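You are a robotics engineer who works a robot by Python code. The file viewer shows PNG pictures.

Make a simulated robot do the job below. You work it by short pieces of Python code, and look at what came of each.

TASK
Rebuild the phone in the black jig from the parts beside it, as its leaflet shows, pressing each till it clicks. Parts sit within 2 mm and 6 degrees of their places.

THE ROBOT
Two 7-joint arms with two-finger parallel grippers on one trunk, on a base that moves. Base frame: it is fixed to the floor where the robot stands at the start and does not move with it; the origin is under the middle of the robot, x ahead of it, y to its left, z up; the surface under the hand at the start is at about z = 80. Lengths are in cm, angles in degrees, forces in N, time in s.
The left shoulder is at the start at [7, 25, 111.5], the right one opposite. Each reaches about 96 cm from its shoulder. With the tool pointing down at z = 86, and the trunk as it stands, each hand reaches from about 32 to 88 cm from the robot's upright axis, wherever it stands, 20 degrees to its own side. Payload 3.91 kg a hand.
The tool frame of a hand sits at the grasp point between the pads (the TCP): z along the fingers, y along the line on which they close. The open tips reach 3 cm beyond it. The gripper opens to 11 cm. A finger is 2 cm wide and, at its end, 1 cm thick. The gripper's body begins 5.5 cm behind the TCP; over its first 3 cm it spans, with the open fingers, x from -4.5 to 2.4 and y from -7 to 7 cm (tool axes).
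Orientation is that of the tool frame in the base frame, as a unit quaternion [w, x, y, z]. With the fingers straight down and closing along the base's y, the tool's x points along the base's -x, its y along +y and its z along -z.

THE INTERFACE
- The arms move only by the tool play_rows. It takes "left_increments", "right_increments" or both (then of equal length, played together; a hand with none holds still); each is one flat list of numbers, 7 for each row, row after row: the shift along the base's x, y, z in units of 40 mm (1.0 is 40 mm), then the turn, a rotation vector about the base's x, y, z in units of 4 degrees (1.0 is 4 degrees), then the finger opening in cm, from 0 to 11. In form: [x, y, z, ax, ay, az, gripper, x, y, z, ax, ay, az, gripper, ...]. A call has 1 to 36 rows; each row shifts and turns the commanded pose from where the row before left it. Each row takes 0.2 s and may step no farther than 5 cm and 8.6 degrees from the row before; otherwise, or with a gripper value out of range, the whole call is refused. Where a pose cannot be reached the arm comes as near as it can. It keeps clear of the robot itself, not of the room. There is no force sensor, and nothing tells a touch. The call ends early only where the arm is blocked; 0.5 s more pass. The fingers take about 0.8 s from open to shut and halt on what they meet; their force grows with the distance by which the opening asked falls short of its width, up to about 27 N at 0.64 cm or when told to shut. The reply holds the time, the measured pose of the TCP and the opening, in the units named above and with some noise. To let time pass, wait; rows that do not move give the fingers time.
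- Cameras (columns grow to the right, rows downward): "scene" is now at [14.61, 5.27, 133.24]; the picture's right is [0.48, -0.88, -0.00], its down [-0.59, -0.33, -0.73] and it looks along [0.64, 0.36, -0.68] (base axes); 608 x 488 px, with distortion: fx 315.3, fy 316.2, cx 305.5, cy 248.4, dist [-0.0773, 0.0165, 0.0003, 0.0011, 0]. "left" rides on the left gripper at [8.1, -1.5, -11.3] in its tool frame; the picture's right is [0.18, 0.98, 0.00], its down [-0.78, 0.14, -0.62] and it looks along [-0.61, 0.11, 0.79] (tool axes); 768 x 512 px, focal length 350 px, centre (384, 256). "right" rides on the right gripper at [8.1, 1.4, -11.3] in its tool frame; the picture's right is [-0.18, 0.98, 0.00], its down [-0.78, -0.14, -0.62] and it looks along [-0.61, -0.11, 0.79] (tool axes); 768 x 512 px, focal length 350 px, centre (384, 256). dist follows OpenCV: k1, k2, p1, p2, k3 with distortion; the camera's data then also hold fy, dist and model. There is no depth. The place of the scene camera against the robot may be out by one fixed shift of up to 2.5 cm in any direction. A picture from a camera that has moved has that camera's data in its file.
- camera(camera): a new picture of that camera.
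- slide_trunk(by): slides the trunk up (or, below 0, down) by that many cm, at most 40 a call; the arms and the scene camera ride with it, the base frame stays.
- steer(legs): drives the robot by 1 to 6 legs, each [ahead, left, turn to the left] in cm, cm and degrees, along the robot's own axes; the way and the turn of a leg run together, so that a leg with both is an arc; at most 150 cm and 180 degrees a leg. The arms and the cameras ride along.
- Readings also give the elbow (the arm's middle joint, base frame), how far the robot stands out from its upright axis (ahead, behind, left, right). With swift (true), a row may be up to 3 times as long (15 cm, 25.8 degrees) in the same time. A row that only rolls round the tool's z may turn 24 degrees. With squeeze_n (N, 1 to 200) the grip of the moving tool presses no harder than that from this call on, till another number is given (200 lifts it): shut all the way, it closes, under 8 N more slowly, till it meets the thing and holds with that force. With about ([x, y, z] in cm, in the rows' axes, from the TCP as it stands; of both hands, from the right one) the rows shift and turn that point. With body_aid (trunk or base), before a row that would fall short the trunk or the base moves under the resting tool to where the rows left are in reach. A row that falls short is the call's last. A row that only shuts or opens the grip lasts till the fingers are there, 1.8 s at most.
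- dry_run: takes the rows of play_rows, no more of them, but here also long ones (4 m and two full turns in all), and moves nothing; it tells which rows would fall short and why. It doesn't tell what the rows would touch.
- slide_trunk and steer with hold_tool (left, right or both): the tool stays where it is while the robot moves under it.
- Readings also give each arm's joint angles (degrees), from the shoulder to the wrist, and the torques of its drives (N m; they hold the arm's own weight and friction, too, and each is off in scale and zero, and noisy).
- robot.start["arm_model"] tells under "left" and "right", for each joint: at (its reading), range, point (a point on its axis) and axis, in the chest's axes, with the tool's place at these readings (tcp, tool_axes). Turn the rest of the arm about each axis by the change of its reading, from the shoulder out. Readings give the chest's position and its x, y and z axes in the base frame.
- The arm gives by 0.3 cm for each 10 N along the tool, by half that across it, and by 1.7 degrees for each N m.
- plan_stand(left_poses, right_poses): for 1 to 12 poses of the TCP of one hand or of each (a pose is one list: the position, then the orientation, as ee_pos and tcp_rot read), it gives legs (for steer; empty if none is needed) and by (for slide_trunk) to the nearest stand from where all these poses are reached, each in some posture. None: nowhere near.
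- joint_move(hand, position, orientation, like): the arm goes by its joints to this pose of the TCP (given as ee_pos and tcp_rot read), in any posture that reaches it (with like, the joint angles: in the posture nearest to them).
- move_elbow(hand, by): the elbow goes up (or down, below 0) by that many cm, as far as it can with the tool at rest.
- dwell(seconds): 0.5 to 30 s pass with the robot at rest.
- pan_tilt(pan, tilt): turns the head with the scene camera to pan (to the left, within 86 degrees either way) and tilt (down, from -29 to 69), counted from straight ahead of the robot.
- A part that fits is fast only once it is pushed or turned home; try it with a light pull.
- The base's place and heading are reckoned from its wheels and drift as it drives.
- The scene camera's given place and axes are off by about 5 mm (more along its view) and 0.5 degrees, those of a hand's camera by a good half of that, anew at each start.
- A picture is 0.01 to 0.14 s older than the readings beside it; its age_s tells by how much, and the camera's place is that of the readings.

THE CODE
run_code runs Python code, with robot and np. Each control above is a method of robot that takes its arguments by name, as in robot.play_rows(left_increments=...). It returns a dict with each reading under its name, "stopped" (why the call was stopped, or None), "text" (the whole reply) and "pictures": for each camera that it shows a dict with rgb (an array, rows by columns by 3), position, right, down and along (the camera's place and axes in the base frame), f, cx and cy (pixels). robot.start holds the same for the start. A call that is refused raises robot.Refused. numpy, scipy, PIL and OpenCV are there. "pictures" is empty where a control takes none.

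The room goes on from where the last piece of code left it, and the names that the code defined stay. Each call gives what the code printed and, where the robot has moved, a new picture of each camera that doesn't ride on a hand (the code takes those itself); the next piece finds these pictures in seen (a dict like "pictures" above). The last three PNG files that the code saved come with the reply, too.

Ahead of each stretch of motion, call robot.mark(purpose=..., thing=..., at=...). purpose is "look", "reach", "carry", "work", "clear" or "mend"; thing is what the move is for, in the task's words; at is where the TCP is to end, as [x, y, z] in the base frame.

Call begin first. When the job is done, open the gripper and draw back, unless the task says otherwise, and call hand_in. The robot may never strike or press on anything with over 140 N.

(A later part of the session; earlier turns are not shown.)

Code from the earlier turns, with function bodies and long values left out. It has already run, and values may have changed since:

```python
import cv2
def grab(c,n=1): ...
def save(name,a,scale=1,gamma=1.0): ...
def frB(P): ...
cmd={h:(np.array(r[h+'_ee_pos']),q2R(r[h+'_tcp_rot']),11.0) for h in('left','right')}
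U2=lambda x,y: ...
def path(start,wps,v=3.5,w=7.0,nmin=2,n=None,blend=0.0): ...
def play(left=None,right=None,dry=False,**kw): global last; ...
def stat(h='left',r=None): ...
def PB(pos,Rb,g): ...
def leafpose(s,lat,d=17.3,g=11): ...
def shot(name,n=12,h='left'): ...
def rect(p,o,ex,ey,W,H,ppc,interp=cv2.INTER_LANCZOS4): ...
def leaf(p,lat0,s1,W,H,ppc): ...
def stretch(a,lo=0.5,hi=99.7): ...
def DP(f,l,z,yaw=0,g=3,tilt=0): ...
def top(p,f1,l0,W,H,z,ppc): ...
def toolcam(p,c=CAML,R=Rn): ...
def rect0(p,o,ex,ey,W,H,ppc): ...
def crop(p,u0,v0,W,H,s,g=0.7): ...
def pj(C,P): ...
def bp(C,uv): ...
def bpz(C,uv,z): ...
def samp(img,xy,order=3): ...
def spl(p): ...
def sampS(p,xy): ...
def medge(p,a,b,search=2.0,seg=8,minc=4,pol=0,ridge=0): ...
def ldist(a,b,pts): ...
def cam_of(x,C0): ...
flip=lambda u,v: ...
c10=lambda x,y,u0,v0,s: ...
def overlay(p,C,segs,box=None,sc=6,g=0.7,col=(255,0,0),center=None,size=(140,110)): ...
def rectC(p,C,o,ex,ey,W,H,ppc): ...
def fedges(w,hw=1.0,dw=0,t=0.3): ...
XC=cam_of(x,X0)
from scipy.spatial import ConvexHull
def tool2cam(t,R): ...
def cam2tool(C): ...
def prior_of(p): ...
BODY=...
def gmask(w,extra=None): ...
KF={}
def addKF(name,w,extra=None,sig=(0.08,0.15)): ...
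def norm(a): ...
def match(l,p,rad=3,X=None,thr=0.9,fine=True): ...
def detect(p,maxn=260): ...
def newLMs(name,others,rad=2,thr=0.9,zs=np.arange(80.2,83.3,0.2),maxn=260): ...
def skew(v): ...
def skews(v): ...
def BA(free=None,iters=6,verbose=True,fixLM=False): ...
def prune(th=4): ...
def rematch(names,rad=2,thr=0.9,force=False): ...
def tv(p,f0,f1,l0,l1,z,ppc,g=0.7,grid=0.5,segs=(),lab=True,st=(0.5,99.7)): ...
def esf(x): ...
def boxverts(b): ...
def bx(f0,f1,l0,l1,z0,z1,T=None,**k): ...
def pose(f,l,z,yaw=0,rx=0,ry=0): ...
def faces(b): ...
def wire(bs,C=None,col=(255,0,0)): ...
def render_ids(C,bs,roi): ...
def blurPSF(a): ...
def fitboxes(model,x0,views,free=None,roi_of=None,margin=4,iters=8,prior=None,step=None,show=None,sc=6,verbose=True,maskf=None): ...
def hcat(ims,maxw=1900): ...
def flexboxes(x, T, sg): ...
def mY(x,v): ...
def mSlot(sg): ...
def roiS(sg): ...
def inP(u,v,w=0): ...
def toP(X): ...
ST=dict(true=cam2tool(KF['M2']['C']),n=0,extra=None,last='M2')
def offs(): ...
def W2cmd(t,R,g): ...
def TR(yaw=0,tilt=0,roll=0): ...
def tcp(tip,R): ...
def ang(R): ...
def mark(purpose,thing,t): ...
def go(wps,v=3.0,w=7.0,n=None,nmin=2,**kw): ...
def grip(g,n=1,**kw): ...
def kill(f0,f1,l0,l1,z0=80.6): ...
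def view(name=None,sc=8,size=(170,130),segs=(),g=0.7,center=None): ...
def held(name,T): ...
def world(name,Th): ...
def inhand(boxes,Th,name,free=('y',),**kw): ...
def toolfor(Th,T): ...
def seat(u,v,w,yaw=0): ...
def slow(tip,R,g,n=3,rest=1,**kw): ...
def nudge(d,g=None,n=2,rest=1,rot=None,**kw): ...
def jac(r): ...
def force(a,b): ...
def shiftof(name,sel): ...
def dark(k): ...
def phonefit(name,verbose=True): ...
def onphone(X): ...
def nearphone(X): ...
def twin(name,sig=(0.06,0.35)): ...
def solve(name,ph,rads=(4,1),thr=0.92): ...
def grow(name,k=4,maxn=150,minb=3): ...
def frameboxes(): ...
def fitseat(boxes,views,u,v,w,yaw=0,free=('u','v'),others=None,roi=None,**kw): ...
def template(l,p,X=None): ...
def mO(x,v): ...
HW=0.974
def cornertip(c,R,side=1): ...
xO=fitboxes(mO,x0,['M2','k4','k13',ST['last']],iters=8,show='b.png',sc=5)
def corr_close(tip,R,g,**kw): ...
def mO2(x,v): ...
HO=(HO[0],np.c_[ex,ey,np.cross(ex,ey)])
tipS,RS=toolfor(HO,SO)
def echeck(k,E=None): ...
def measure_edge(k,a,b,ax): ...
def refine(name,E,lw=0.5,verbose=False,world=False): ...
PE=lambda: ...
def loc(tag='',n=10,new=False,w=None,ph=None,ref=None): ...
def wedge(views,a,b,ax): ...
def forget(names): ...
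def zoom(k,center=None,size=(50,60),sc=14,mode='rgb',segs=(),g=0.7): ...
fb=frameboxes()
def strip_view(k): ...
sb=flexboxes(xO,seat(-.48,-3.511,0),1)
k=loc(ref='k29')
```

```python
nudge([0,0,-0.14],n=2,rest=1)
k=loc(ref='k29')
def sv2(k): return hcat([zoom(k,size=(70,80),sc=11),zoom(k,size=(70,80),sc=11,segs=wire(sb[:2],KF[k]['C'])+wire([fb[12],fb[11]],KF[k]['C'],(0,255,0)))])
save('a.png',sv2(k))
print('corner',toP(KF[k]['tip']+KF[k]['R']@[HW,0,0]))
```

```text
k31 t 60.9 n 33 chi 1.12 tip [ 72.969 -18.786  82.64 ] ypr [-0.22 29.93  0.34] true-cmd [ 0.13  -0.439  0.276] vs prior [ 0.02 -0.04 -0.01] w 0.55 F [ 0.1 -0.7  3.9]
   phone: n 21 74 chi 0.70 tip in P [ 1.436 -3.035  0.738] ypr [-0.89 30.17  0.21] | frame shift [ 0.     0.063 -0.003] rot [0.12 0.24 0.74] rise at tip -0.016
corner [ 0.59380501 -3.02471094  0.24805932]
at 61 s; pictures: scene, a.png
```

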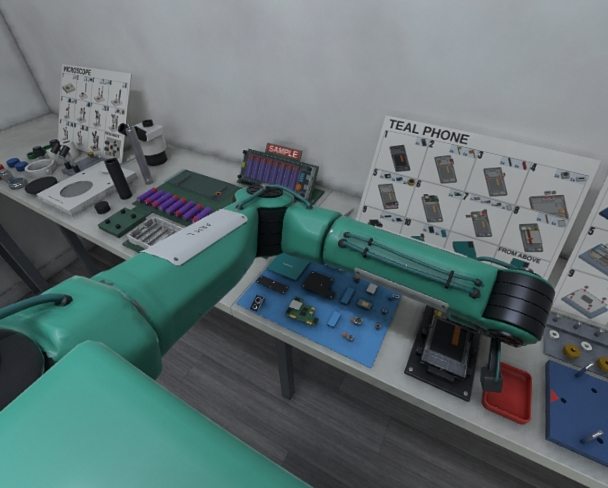

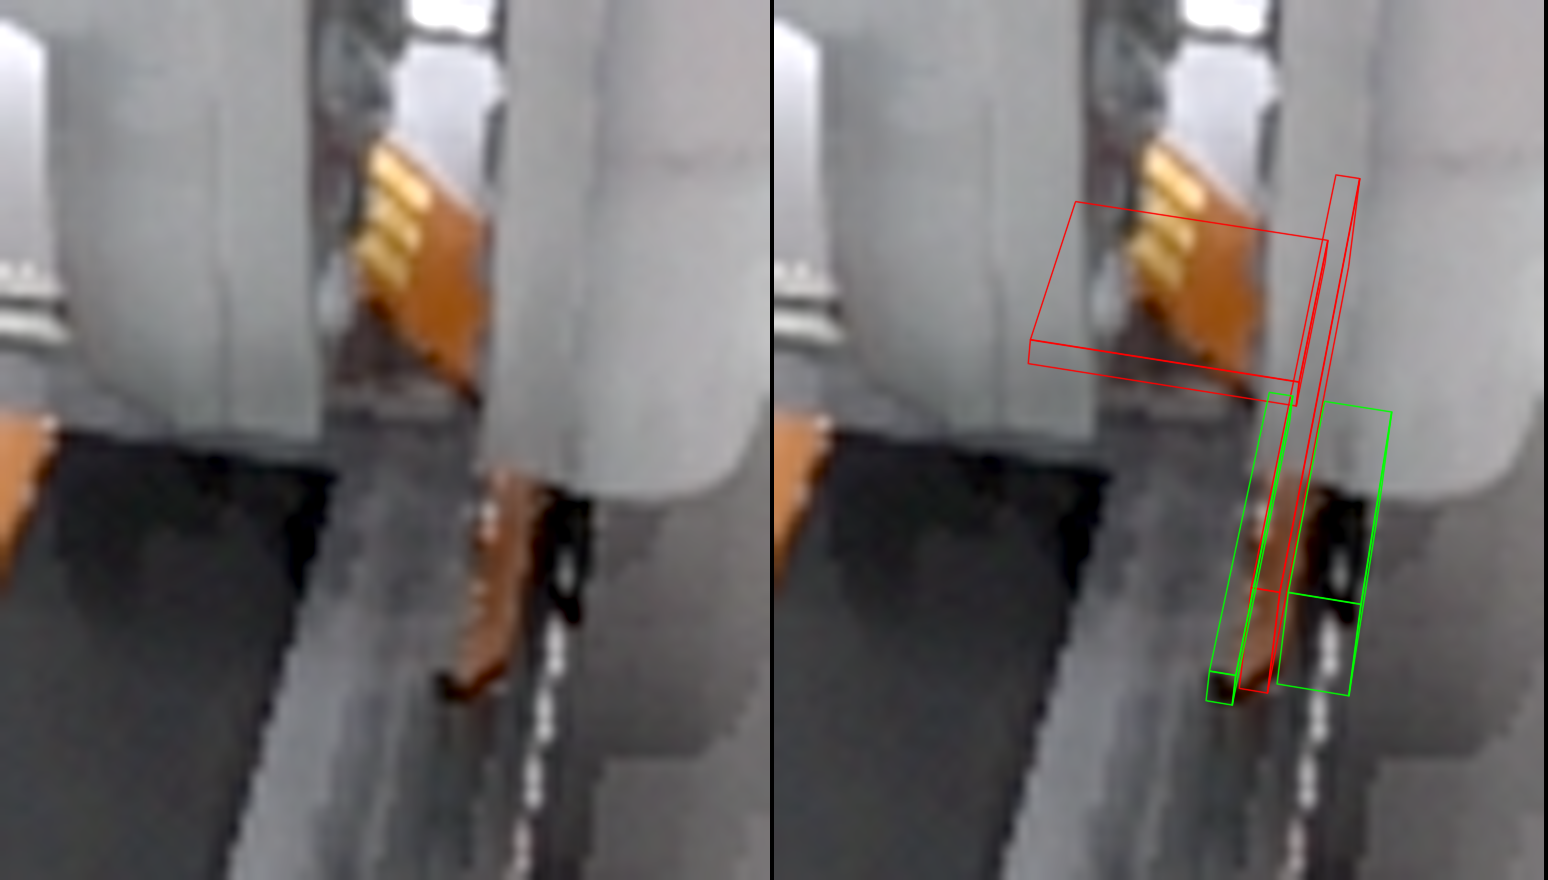

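```python
mark('mend','orange key flex',tcp(tipS+[0,0,0.6],RS))
nudge([0,0.12,0.35],n=2,rest=0)
nudge([0,-0.45,0.35],n=2,rest=0)
k=loc(ref='k29');save('a.png',sv2(k))
print('corner',toP(KF[k]['tip']+KF[k]['R']@[HW,0,0]))
```

```text
k32 t 62.3 n 34 chi 0.88 tip [ 73.03  -19.104  83.224] ypr [-0.27 29.81  0.44] true-cmd [ 0.196 -0.431  0.164] vs prior [0.03 0.04 0.01] w 0.5 F [-0.1 -0.4  0.1]
   phone: n 27 77 chi 0.96 tip in P [ 1.495 -3.357  1.314] ypr [-1.   30.02  0.35] | frame shift [-0.004  0.066  0.003] rot [0.08 0.21 0.77] rise at tip -0.007
corner [ 0.65187519 -3.34463872  0.82637445]
at 62 s; pictures: scene, a.png
```

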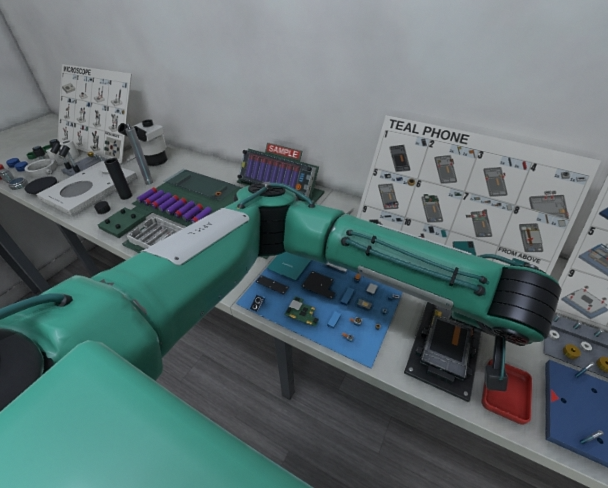

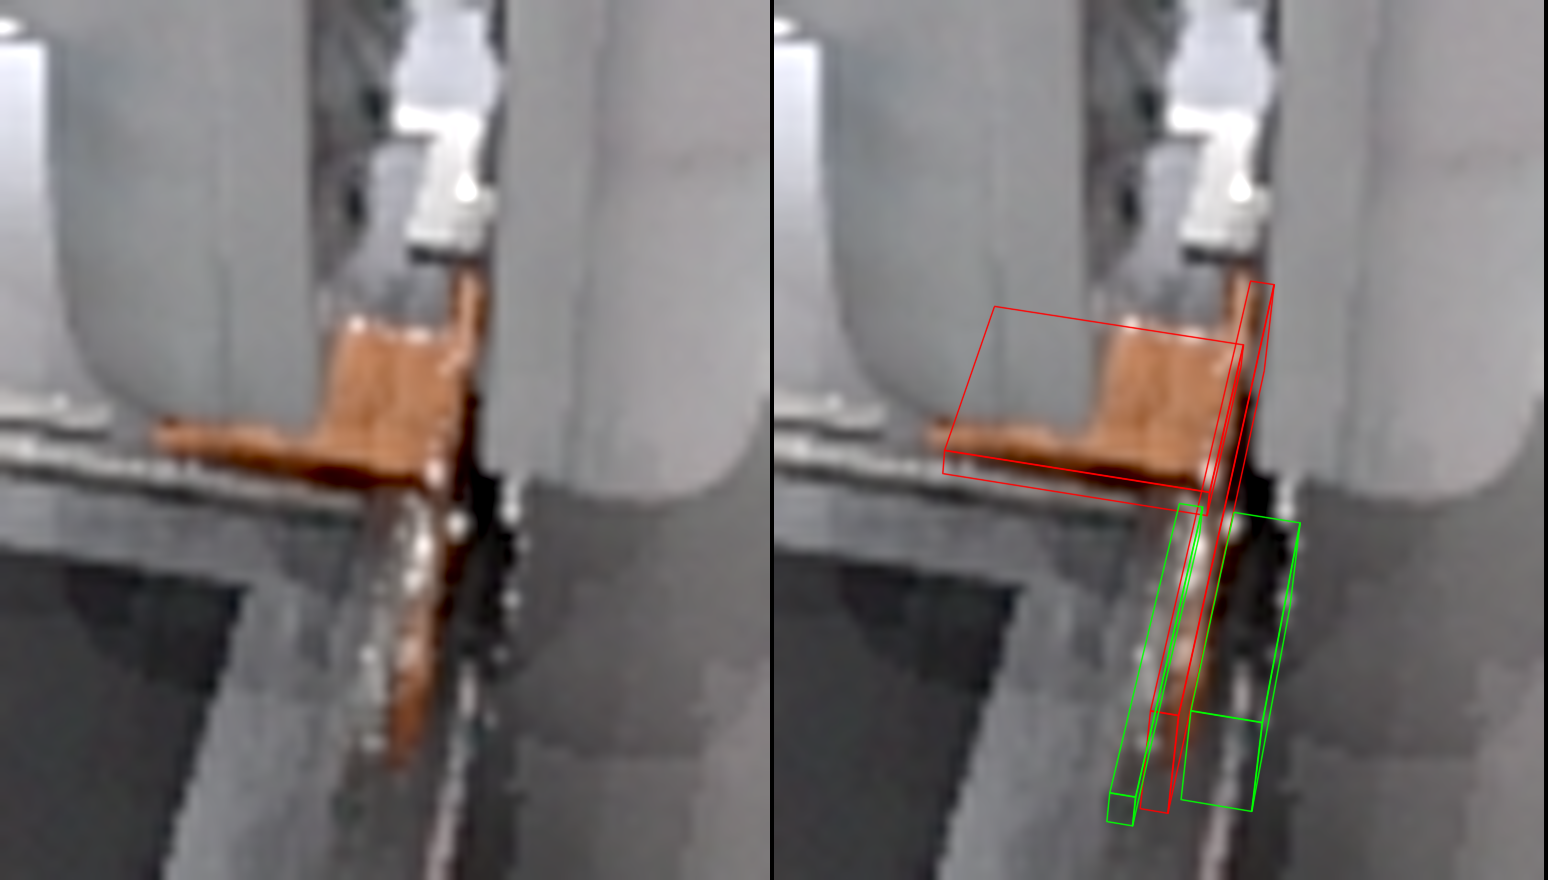

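```python
KF['k32p']['rgb']=grab('left',40)['rgb']
xO2=dict(xO);xO2.update(h=0.42,pt=0.08)
def tight(p,w=None):
    w=p['w'] if w is None else w;m=np.ones((512,768),np.uint8);cv2.fillPoly(m,[(np.array([767,511])-BODY).astype(np.int32)],0)
    for sg in(1,-1):
        for b in([(x,sg*(w/2+y),z) for x in(-1.0,1.0) for y,z in((0.03,3),(0.85,3),(1.08,2.6),(0.03,-5),(1.08,-5))],[(x,sg*(w/2+y),z) for x in(-1.1,1.1) for y in(.05,1.6) for z in(.5,-5)]):
            uv=pj(XC,np.array(b,float)); cv2.fillConvexPoly(m,np.round(uv[ConvexHull(uv).vertices]).astype(np.int32),0)
    return cv2.erode(m,np.ones((2,2))).astype(np.float32)
for k in['k29p','k32p']:
    fitseat(lambda T:flexboxes(xO2,T,1),[k],-.45,-3.5,0.1,free=('u','v','w','ry','rx','yaw'),margin=3,show='a.png' if k=='k29p' else 'b.png',sc=10,maskf=tight,iters=10,prior=dict(u=0.1))
```

```text
rms {'k29p': 5.6} u=-0.486(0.047) v=-3.536(0.010) w=0.027(0.039) ry=-1.756(0.528) rx=0.779(0.958) yaw=1.320(0.358)
rms {'k32p': 5.7} u=-0.424(0.042) v=-3.550(0.011) w=0.071(0.034) ry=0.349(0.531) rx=-0.499(0.653) yaw=1.476(0.526)
at 62 s; pictures: a.png, b.png
```

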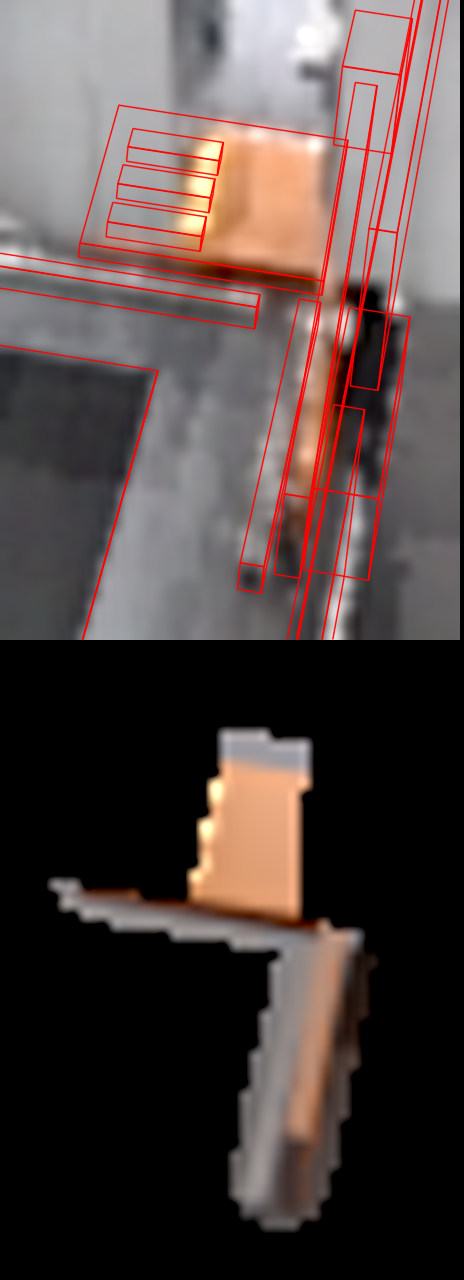

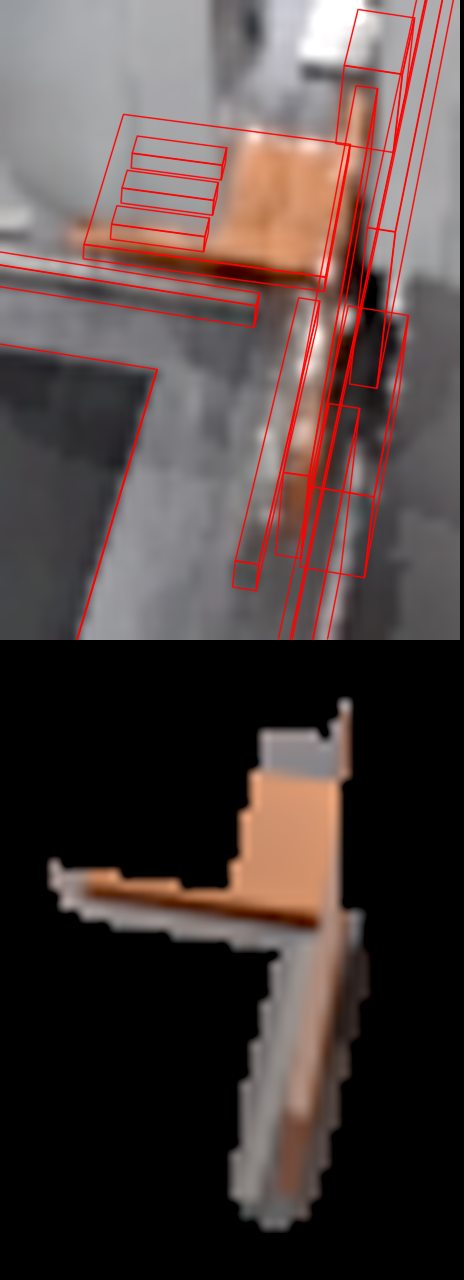

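```python
Rp=TR(-0.18,30)
mark('work','orange key flex',tcp(cornertip(inP(1.78,-3.70,0.08),Rp),Rp))
P1=W2cmd(tcp(cornertip(inP(1.78,-3.70,0.85),Rp),Rp),Rp,0.85);P2=W2cmd(tcp(cornertip(inP(1.78,-3.70,0.28),Rp),Rp),Rp,0.85)
play([(a,b,0.85) for a,b,_ in path(cmd['left'],[P1],n=3)+path(P1,[P2],n=2)])
k=loc(ref='k29');save('a.png',sv2(k))
print('corner',toP(KF[k]['tip']+KF[k]['R']@[HW,0,0]))
```

```text
k33 t 63.6 n 28 chi 0.70 tip [ 74.147 -19.399  82.647] ypr [ 0.48 29.98  0.04] true-cmd [ 0.177 -0.376  0.129] vs prior [0.05 0.11 0.09] w 0.81 F [-0.5  0.   0.5]
   phone: n 28 76 chi 0.75 tip in P [ 2.641 -3.668  0.73 ] ypr [-0.36 30.22  0.06] | frame shift [-0.039  0.066  0.009] rot [-0.02  0.24  0.83] rise at tip -0.001
corner [ 1.79970722 -3.66564448  0.24022141]
at 64 s; pictures: scene, a.png
```

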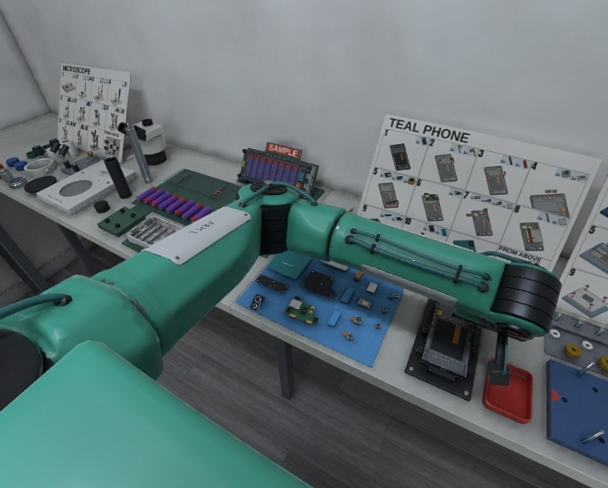

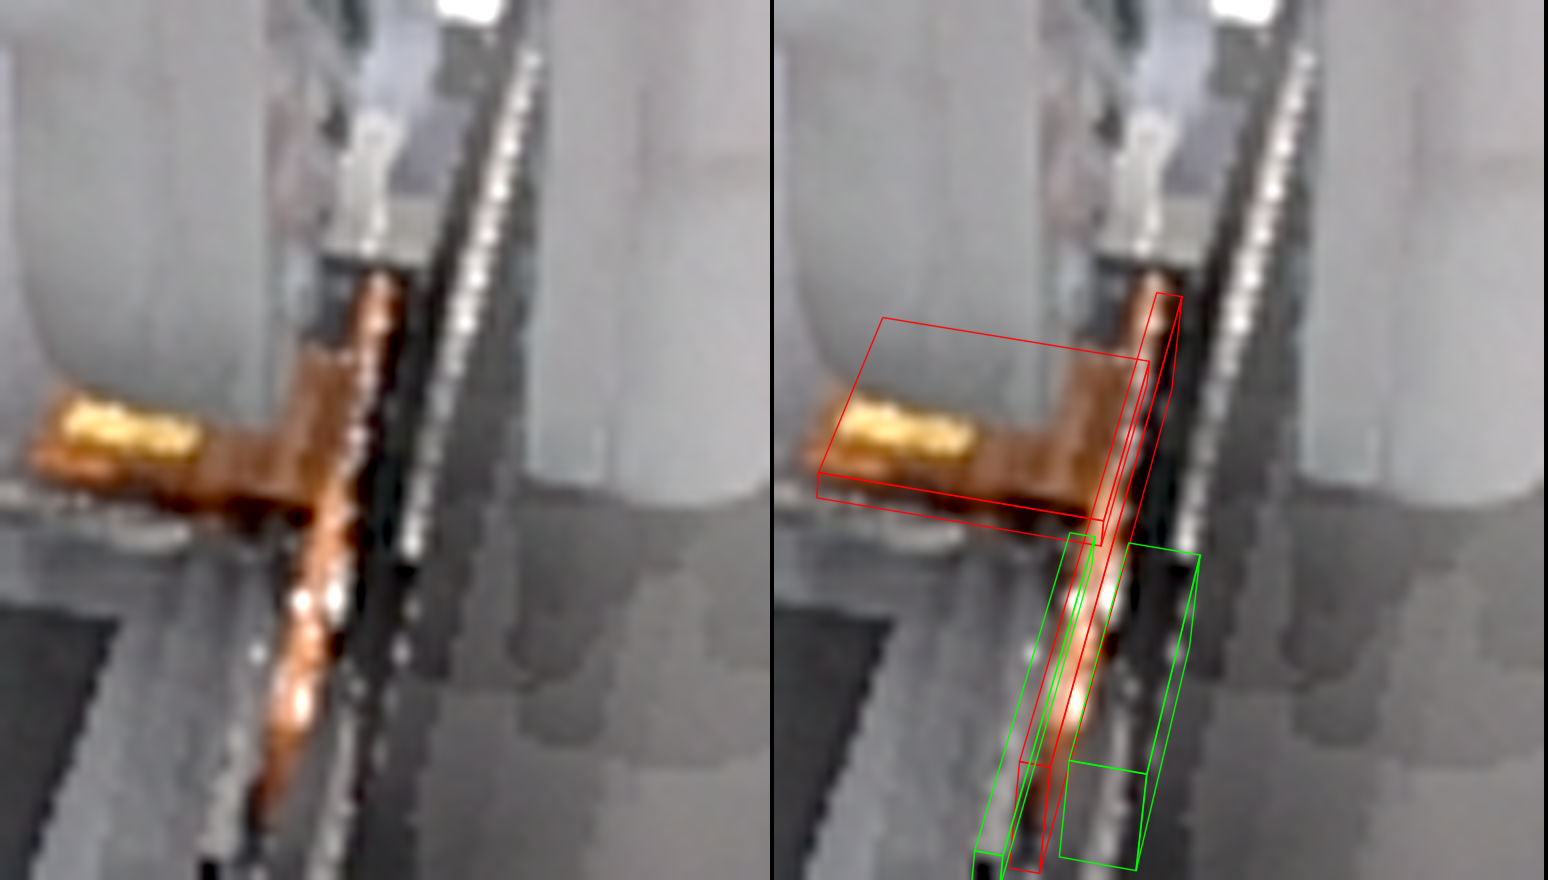

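```python
nudge([0,0,-0.40],n=3,rest=1)
k=loc(ref='k29');save('a.png',sv2(k))
print('corner',toP(KF[k]['tip']+KF[k]['R']@[HW,0,0]))
```

```text
k34 t 64.5 n 31 chi 0.80 tip [ 74.173 -19.404  82.426] ypr [4.800e-01 3.006e+01 2.000e-02] true-cmd [ 0.2   -0.379  0.306] vs prior [-0.01  0.07 -0.01] w 0.84 F [-0.5 -0.2  3.2]
   phone: n 31 79 chi 1.05 tip in P [ 2.676 -3.672  0.514] ypr [-0.33 30.29 -0.  ] | frame shift [-0.045  0.065  0.006] rot [0.02 0.24 0.83] rise at tip -0.006
corner [ 1.83453583 -3.66983838  0.02300218]
at 65 s; pictures: scene, a.png
```

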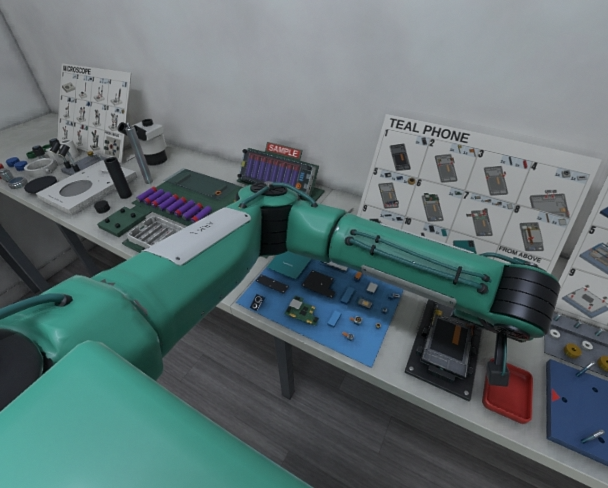

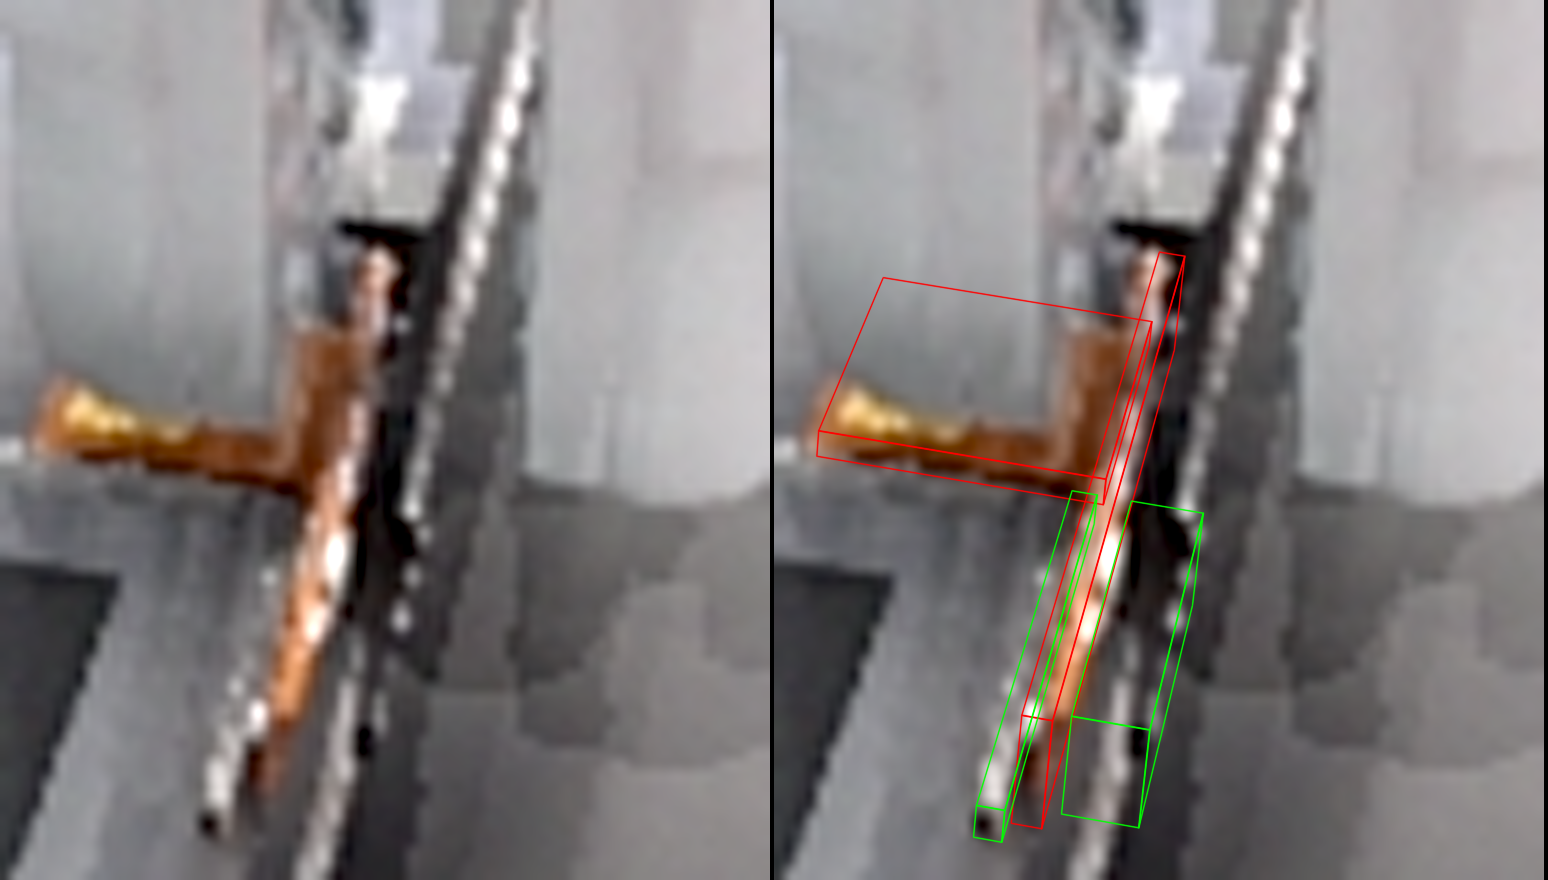

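```python
nudge([0,0,-0.17],n=2,rest=1)
k=loc(ref='k29');save('a.png',sv2(k))
print('corner',toP(KF[k]['tip']+KF[k]['R']@[HW,0,0]))
```

```text
k35 t 65.2 n 28 chi 0.76 tip [ 74.166 -19.389  82.413] ypr [ 4.800e-01  3.016e+01 -2.000e-02] true-cmd [ 0.189 -0.362  0.46 ] vs prior [ 0.04  0.13 -0.  ] w 0.83 F [-0.2 -0.8  6.8]
   phone: n 32 79 chi 0.82 tip in P [ 2.673 -3.659  0.502] ypr [-0.31 30.41 -0.1 ] | frame shift [-0.05   0.067  0.009] rot [0.07 0.25 0.83] rise at tip -0.007
corner [ 1.8328202  -3.65728316  0.00935568]
at 65 s; pictures: scene, a.png
```

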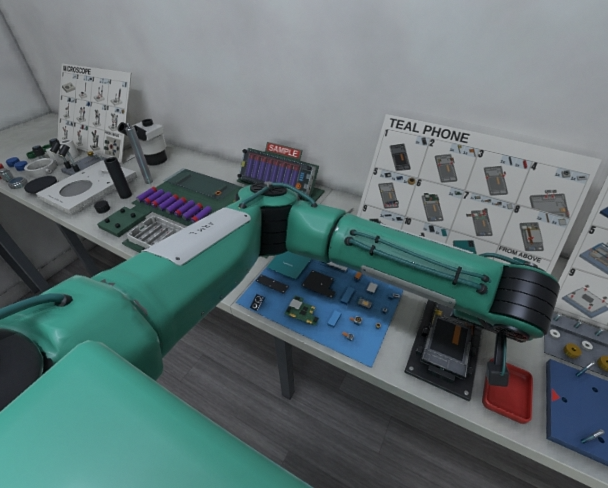

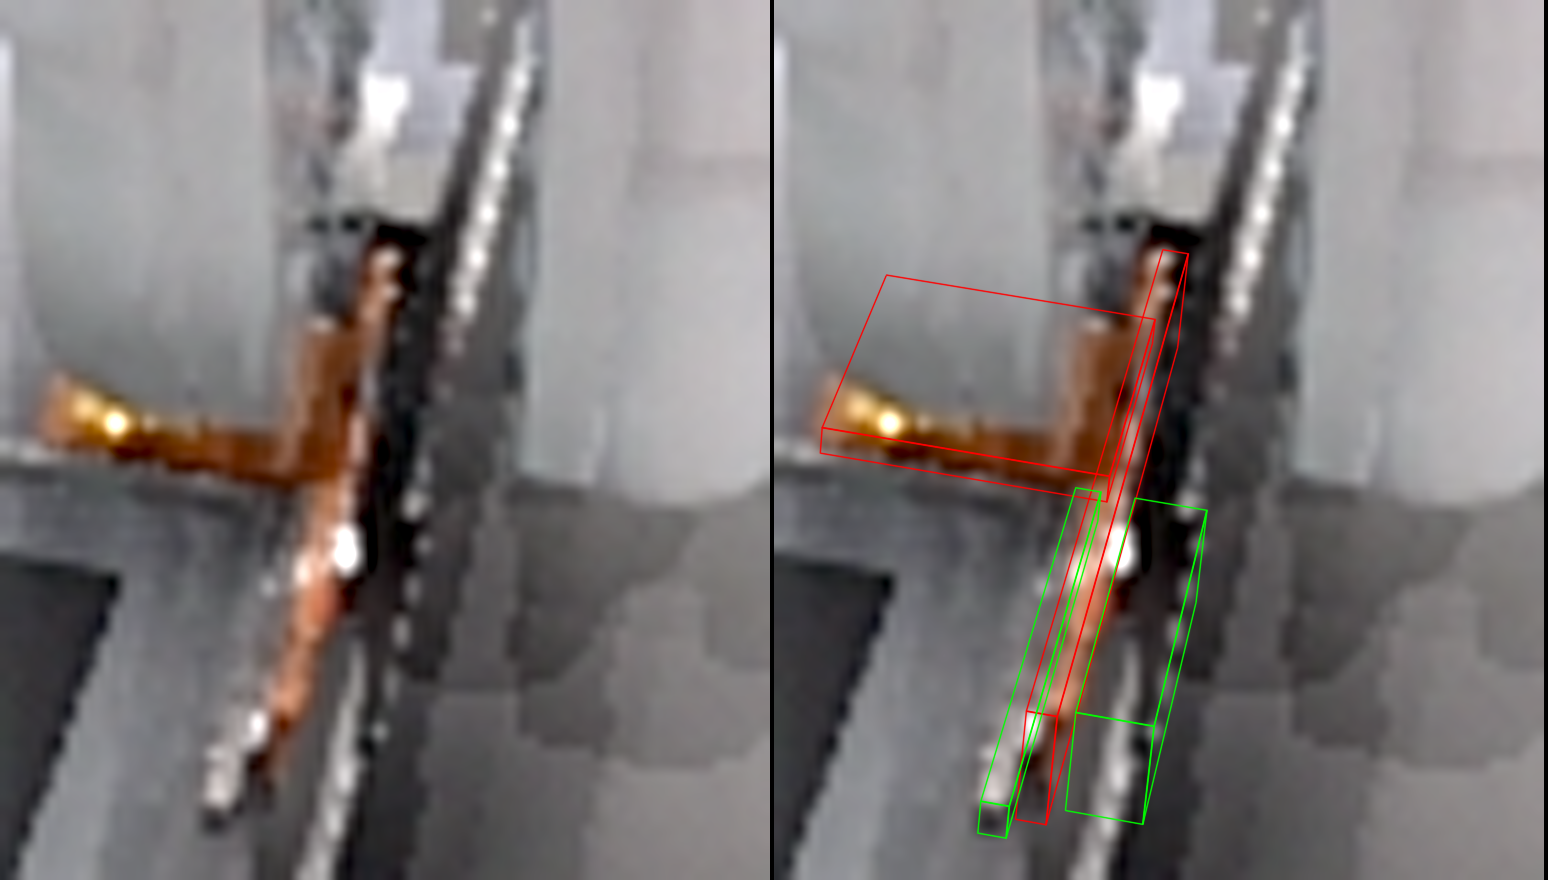

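```python
ST['true']=(ST['true'][0]-[0,0,0.30],ST['true'][1])
ws=[W2cmd(tcp(cornertip(inP(*c),Rp),Rp),Rp,g) for c,g in[((1.8,-3.66,0.8),0.85),((0.42,-3.51,0.8),0.55),((0.42,-3.51,0.17),0.55)]]
play([(a,b,0.85) for a,b,_ in path(cmd['left'],[ws[0]],n=3)]+[(a,b,0.55) for a,b,_ in path(ws[0],[ws[1]],n=3)+path(ws[1],[ws[2]],n=3)])
k=loc(ref='k29');save('a.png',sv2(k))
print('corner',toP(KF[k]['tip']+KF[k]['R']@[HW,0,0]))
```

```text
k36 t 67.3 n 30 chi 0.89 tip [ 72.72  -19.156  82.584] ypr [ 0.86 29.43  0.19] true-cmd [ 0.166 -0.295  0.185] vs prior [0.04 0.01 0.02] w 0.45 F [-0.2  0.   0.5]
   phone: n 30 71 chi 0.85 tip in P [ 1.205 -3.402  0.672] ypr [ 0.12 29.63  0.12] | frame shift [-0.023  0.061  0.003] rot [0.06 0.21 0.78] rise at tip -0.005
corner [ 0.3587793  -3.40613405  0.19010115]
at 67 s; pictures: scene, a.png
```

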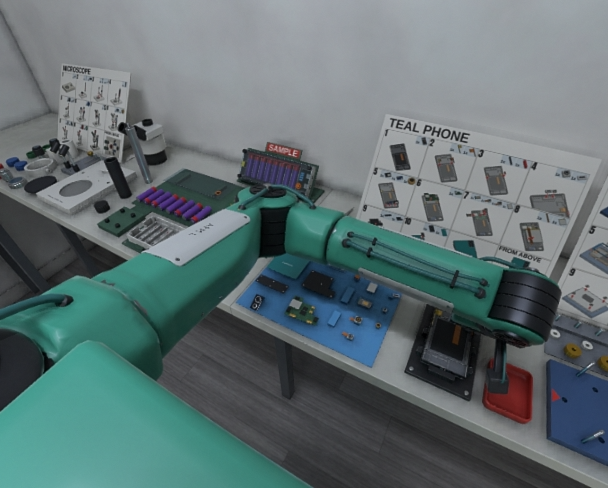

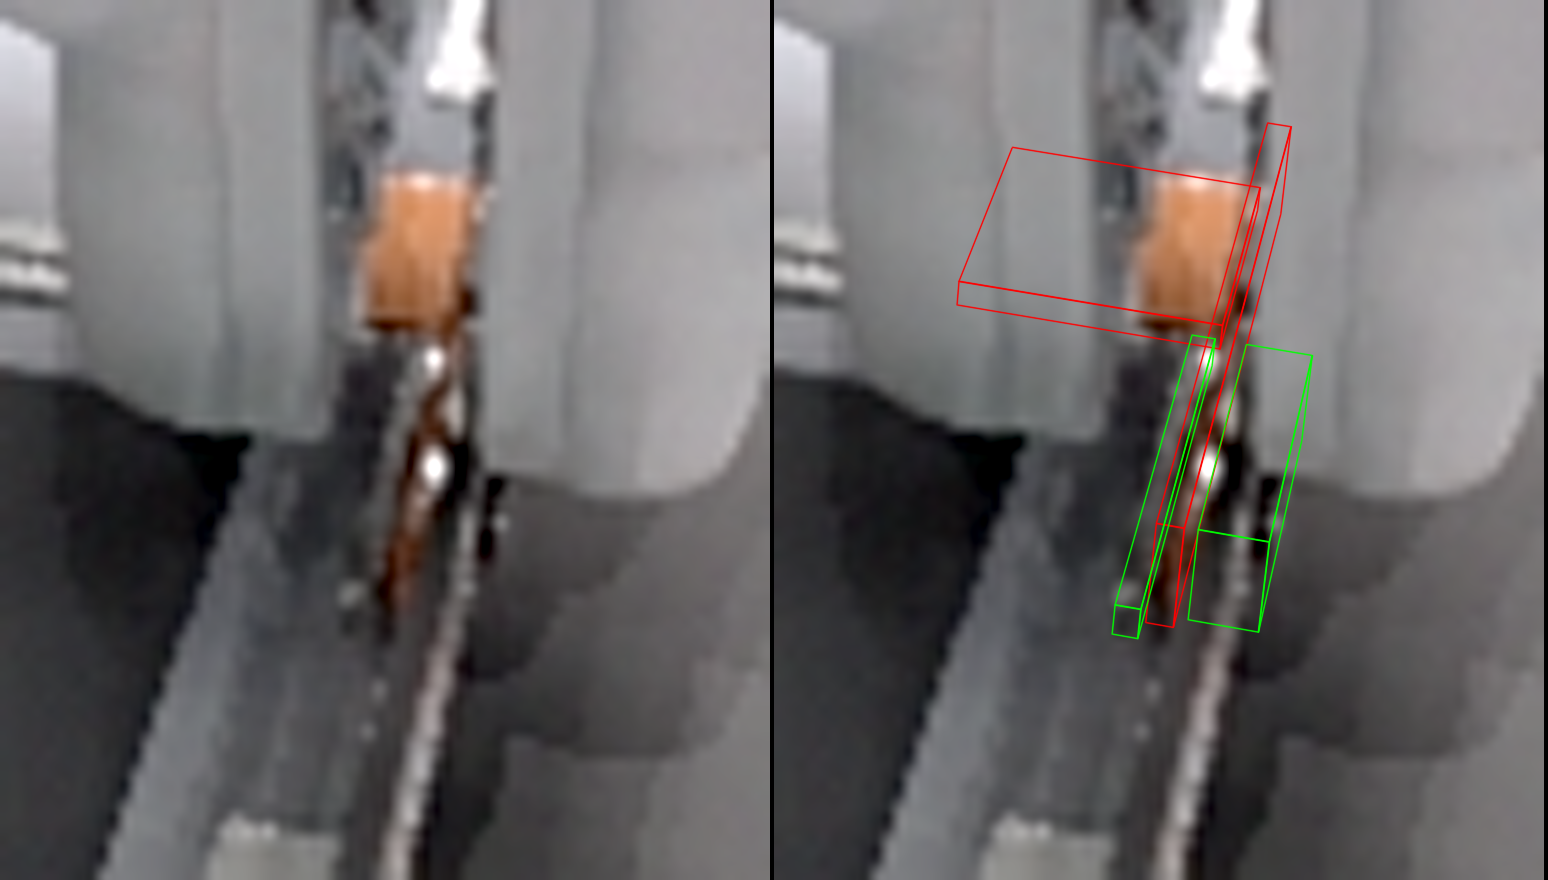

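```python
c=cmd['left'];P=(c[0]+frB([0.02,-0.07,-0.05]),c[1],0.55)
play([P,(P[0],P[1],0.0)],squeeze_n=12)
k=loc(ref='k29');a=sv2(k);print('corner',toP(KF[k]['tip']+KF[k]['R']@[HW,0,0]))
nudge([0,0,0.15],n=2,rest=0)
k=loc(ref='k29');save('a.png',np.vstack([a,sv2(k)]));print('corner',toP(KF[k]['tip']+KF[k]['R']@[HW,0,0]))
```

```text
k37 t 68.0 n 33 chi 0.91 tip [ 72.697 -19.264  82.59 ] ypr [ 0.85 29.29  0.19] true-cmd [ 0.129 -0.332  0.244] vs prior [0.04 0.06 0.03] w 0.0 F [-0.5 -0.7 -0.3]
   phone: n 30 72 chi 0.76 tip in P [ 1.146 -3.513  0.677] ypr [ 0.08 29.56  0.16] | frame shift [0.011 0.064 0.003] rot [0.03 0.27 0.78] rise at tip -0.005
corner [ 0.29902404 -3.51667965  0.19644217]
k38 t 68.8 n 32 chi 1.17 tip [ 72.705 -19.263  82.656] ypr [ 0.81 29.26  0.24] true-cmd [ 0.139 -0.333  0.161] vs prior [0.06 0.02 0.02] w 0.0 F [-1.1 -0.6 -1.4]
   phone: n 32 72 chi 0.98 tip in P [ 1.147 -3.521  0.68 ] ypr [-0.24 29.5   0.88] | frame shift [0.021 0.066 0.029] rot [-0.56  0.24  0.73] rise at tip 0.058
corner [ 0.2990447  -3.51985355  0.20069817]
at 69 s; pictures: scene, a.png
```

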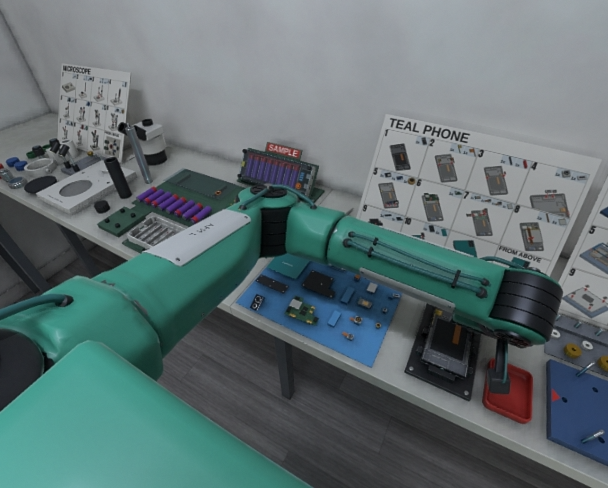

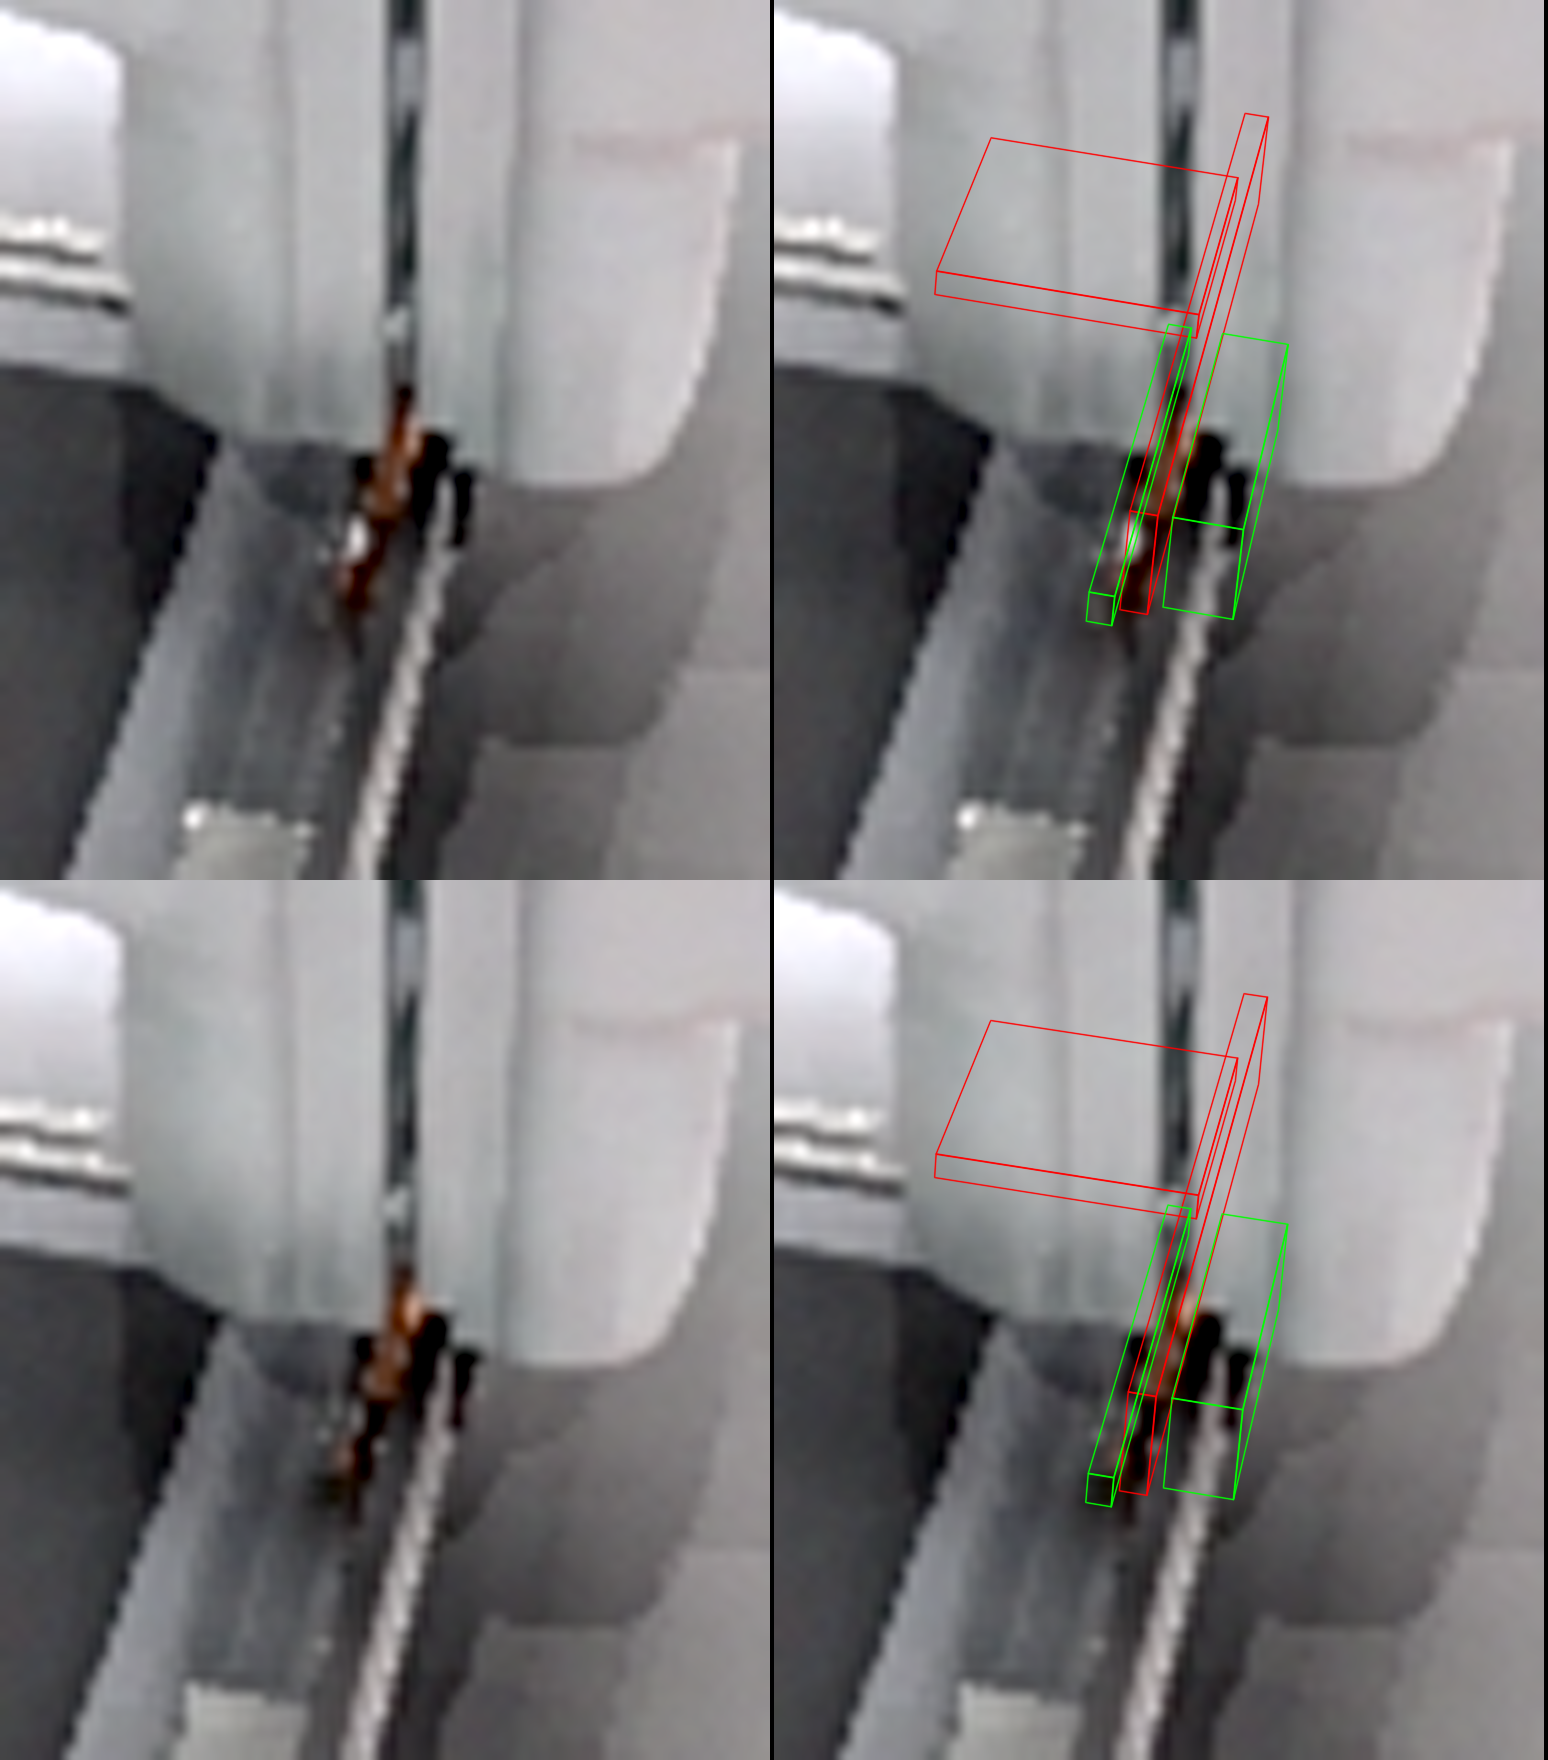

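```python
mark('clear','orange key flex',tcp(tipS+[0,0,1.5],RS))
nudge([0,0,-0.10],n=1,rest=0)
grip(0.6,squeeze_n=200)
ST['true']=cam2tool(KF['k37']['C']);ST['cmd']=KF['k37']['cmd']
tip=KF['k37']['tip']
mark('reach','black volume key',tcp([83.5,-3.5,81.4],TR(0)))
go([(tip+[0,0,0.9],TR(0.8,29.3),0.6),(tip+[1.0,3,2.2],TR(0,20),0.9),([79.5,-9.5,84.0],TR(0,0),0.9)],v=2.0)
loc(new=True,ph=False);save('a.png',KF[ST['last']]['rgb'][::-1,::-1],2,0.8)
```

```text
k39 t 71.9 n 61 chi 0.82 tip [79.606 -9.658 83.979] ypr [-0.09 -0.03 -0.34] true-cmd [ 0.237 -0.473  0.223] vs prior [-0.03 -0.    0.06] w 0.76 F 
   new landmarks 45 ['M1', 'k6', 'k12', 'B'] 857
   new landmarks 36 ['M1p', 'k6p', 'k12p', 'J2p'] 893
at 72 s; pictures: scene, a.png
```

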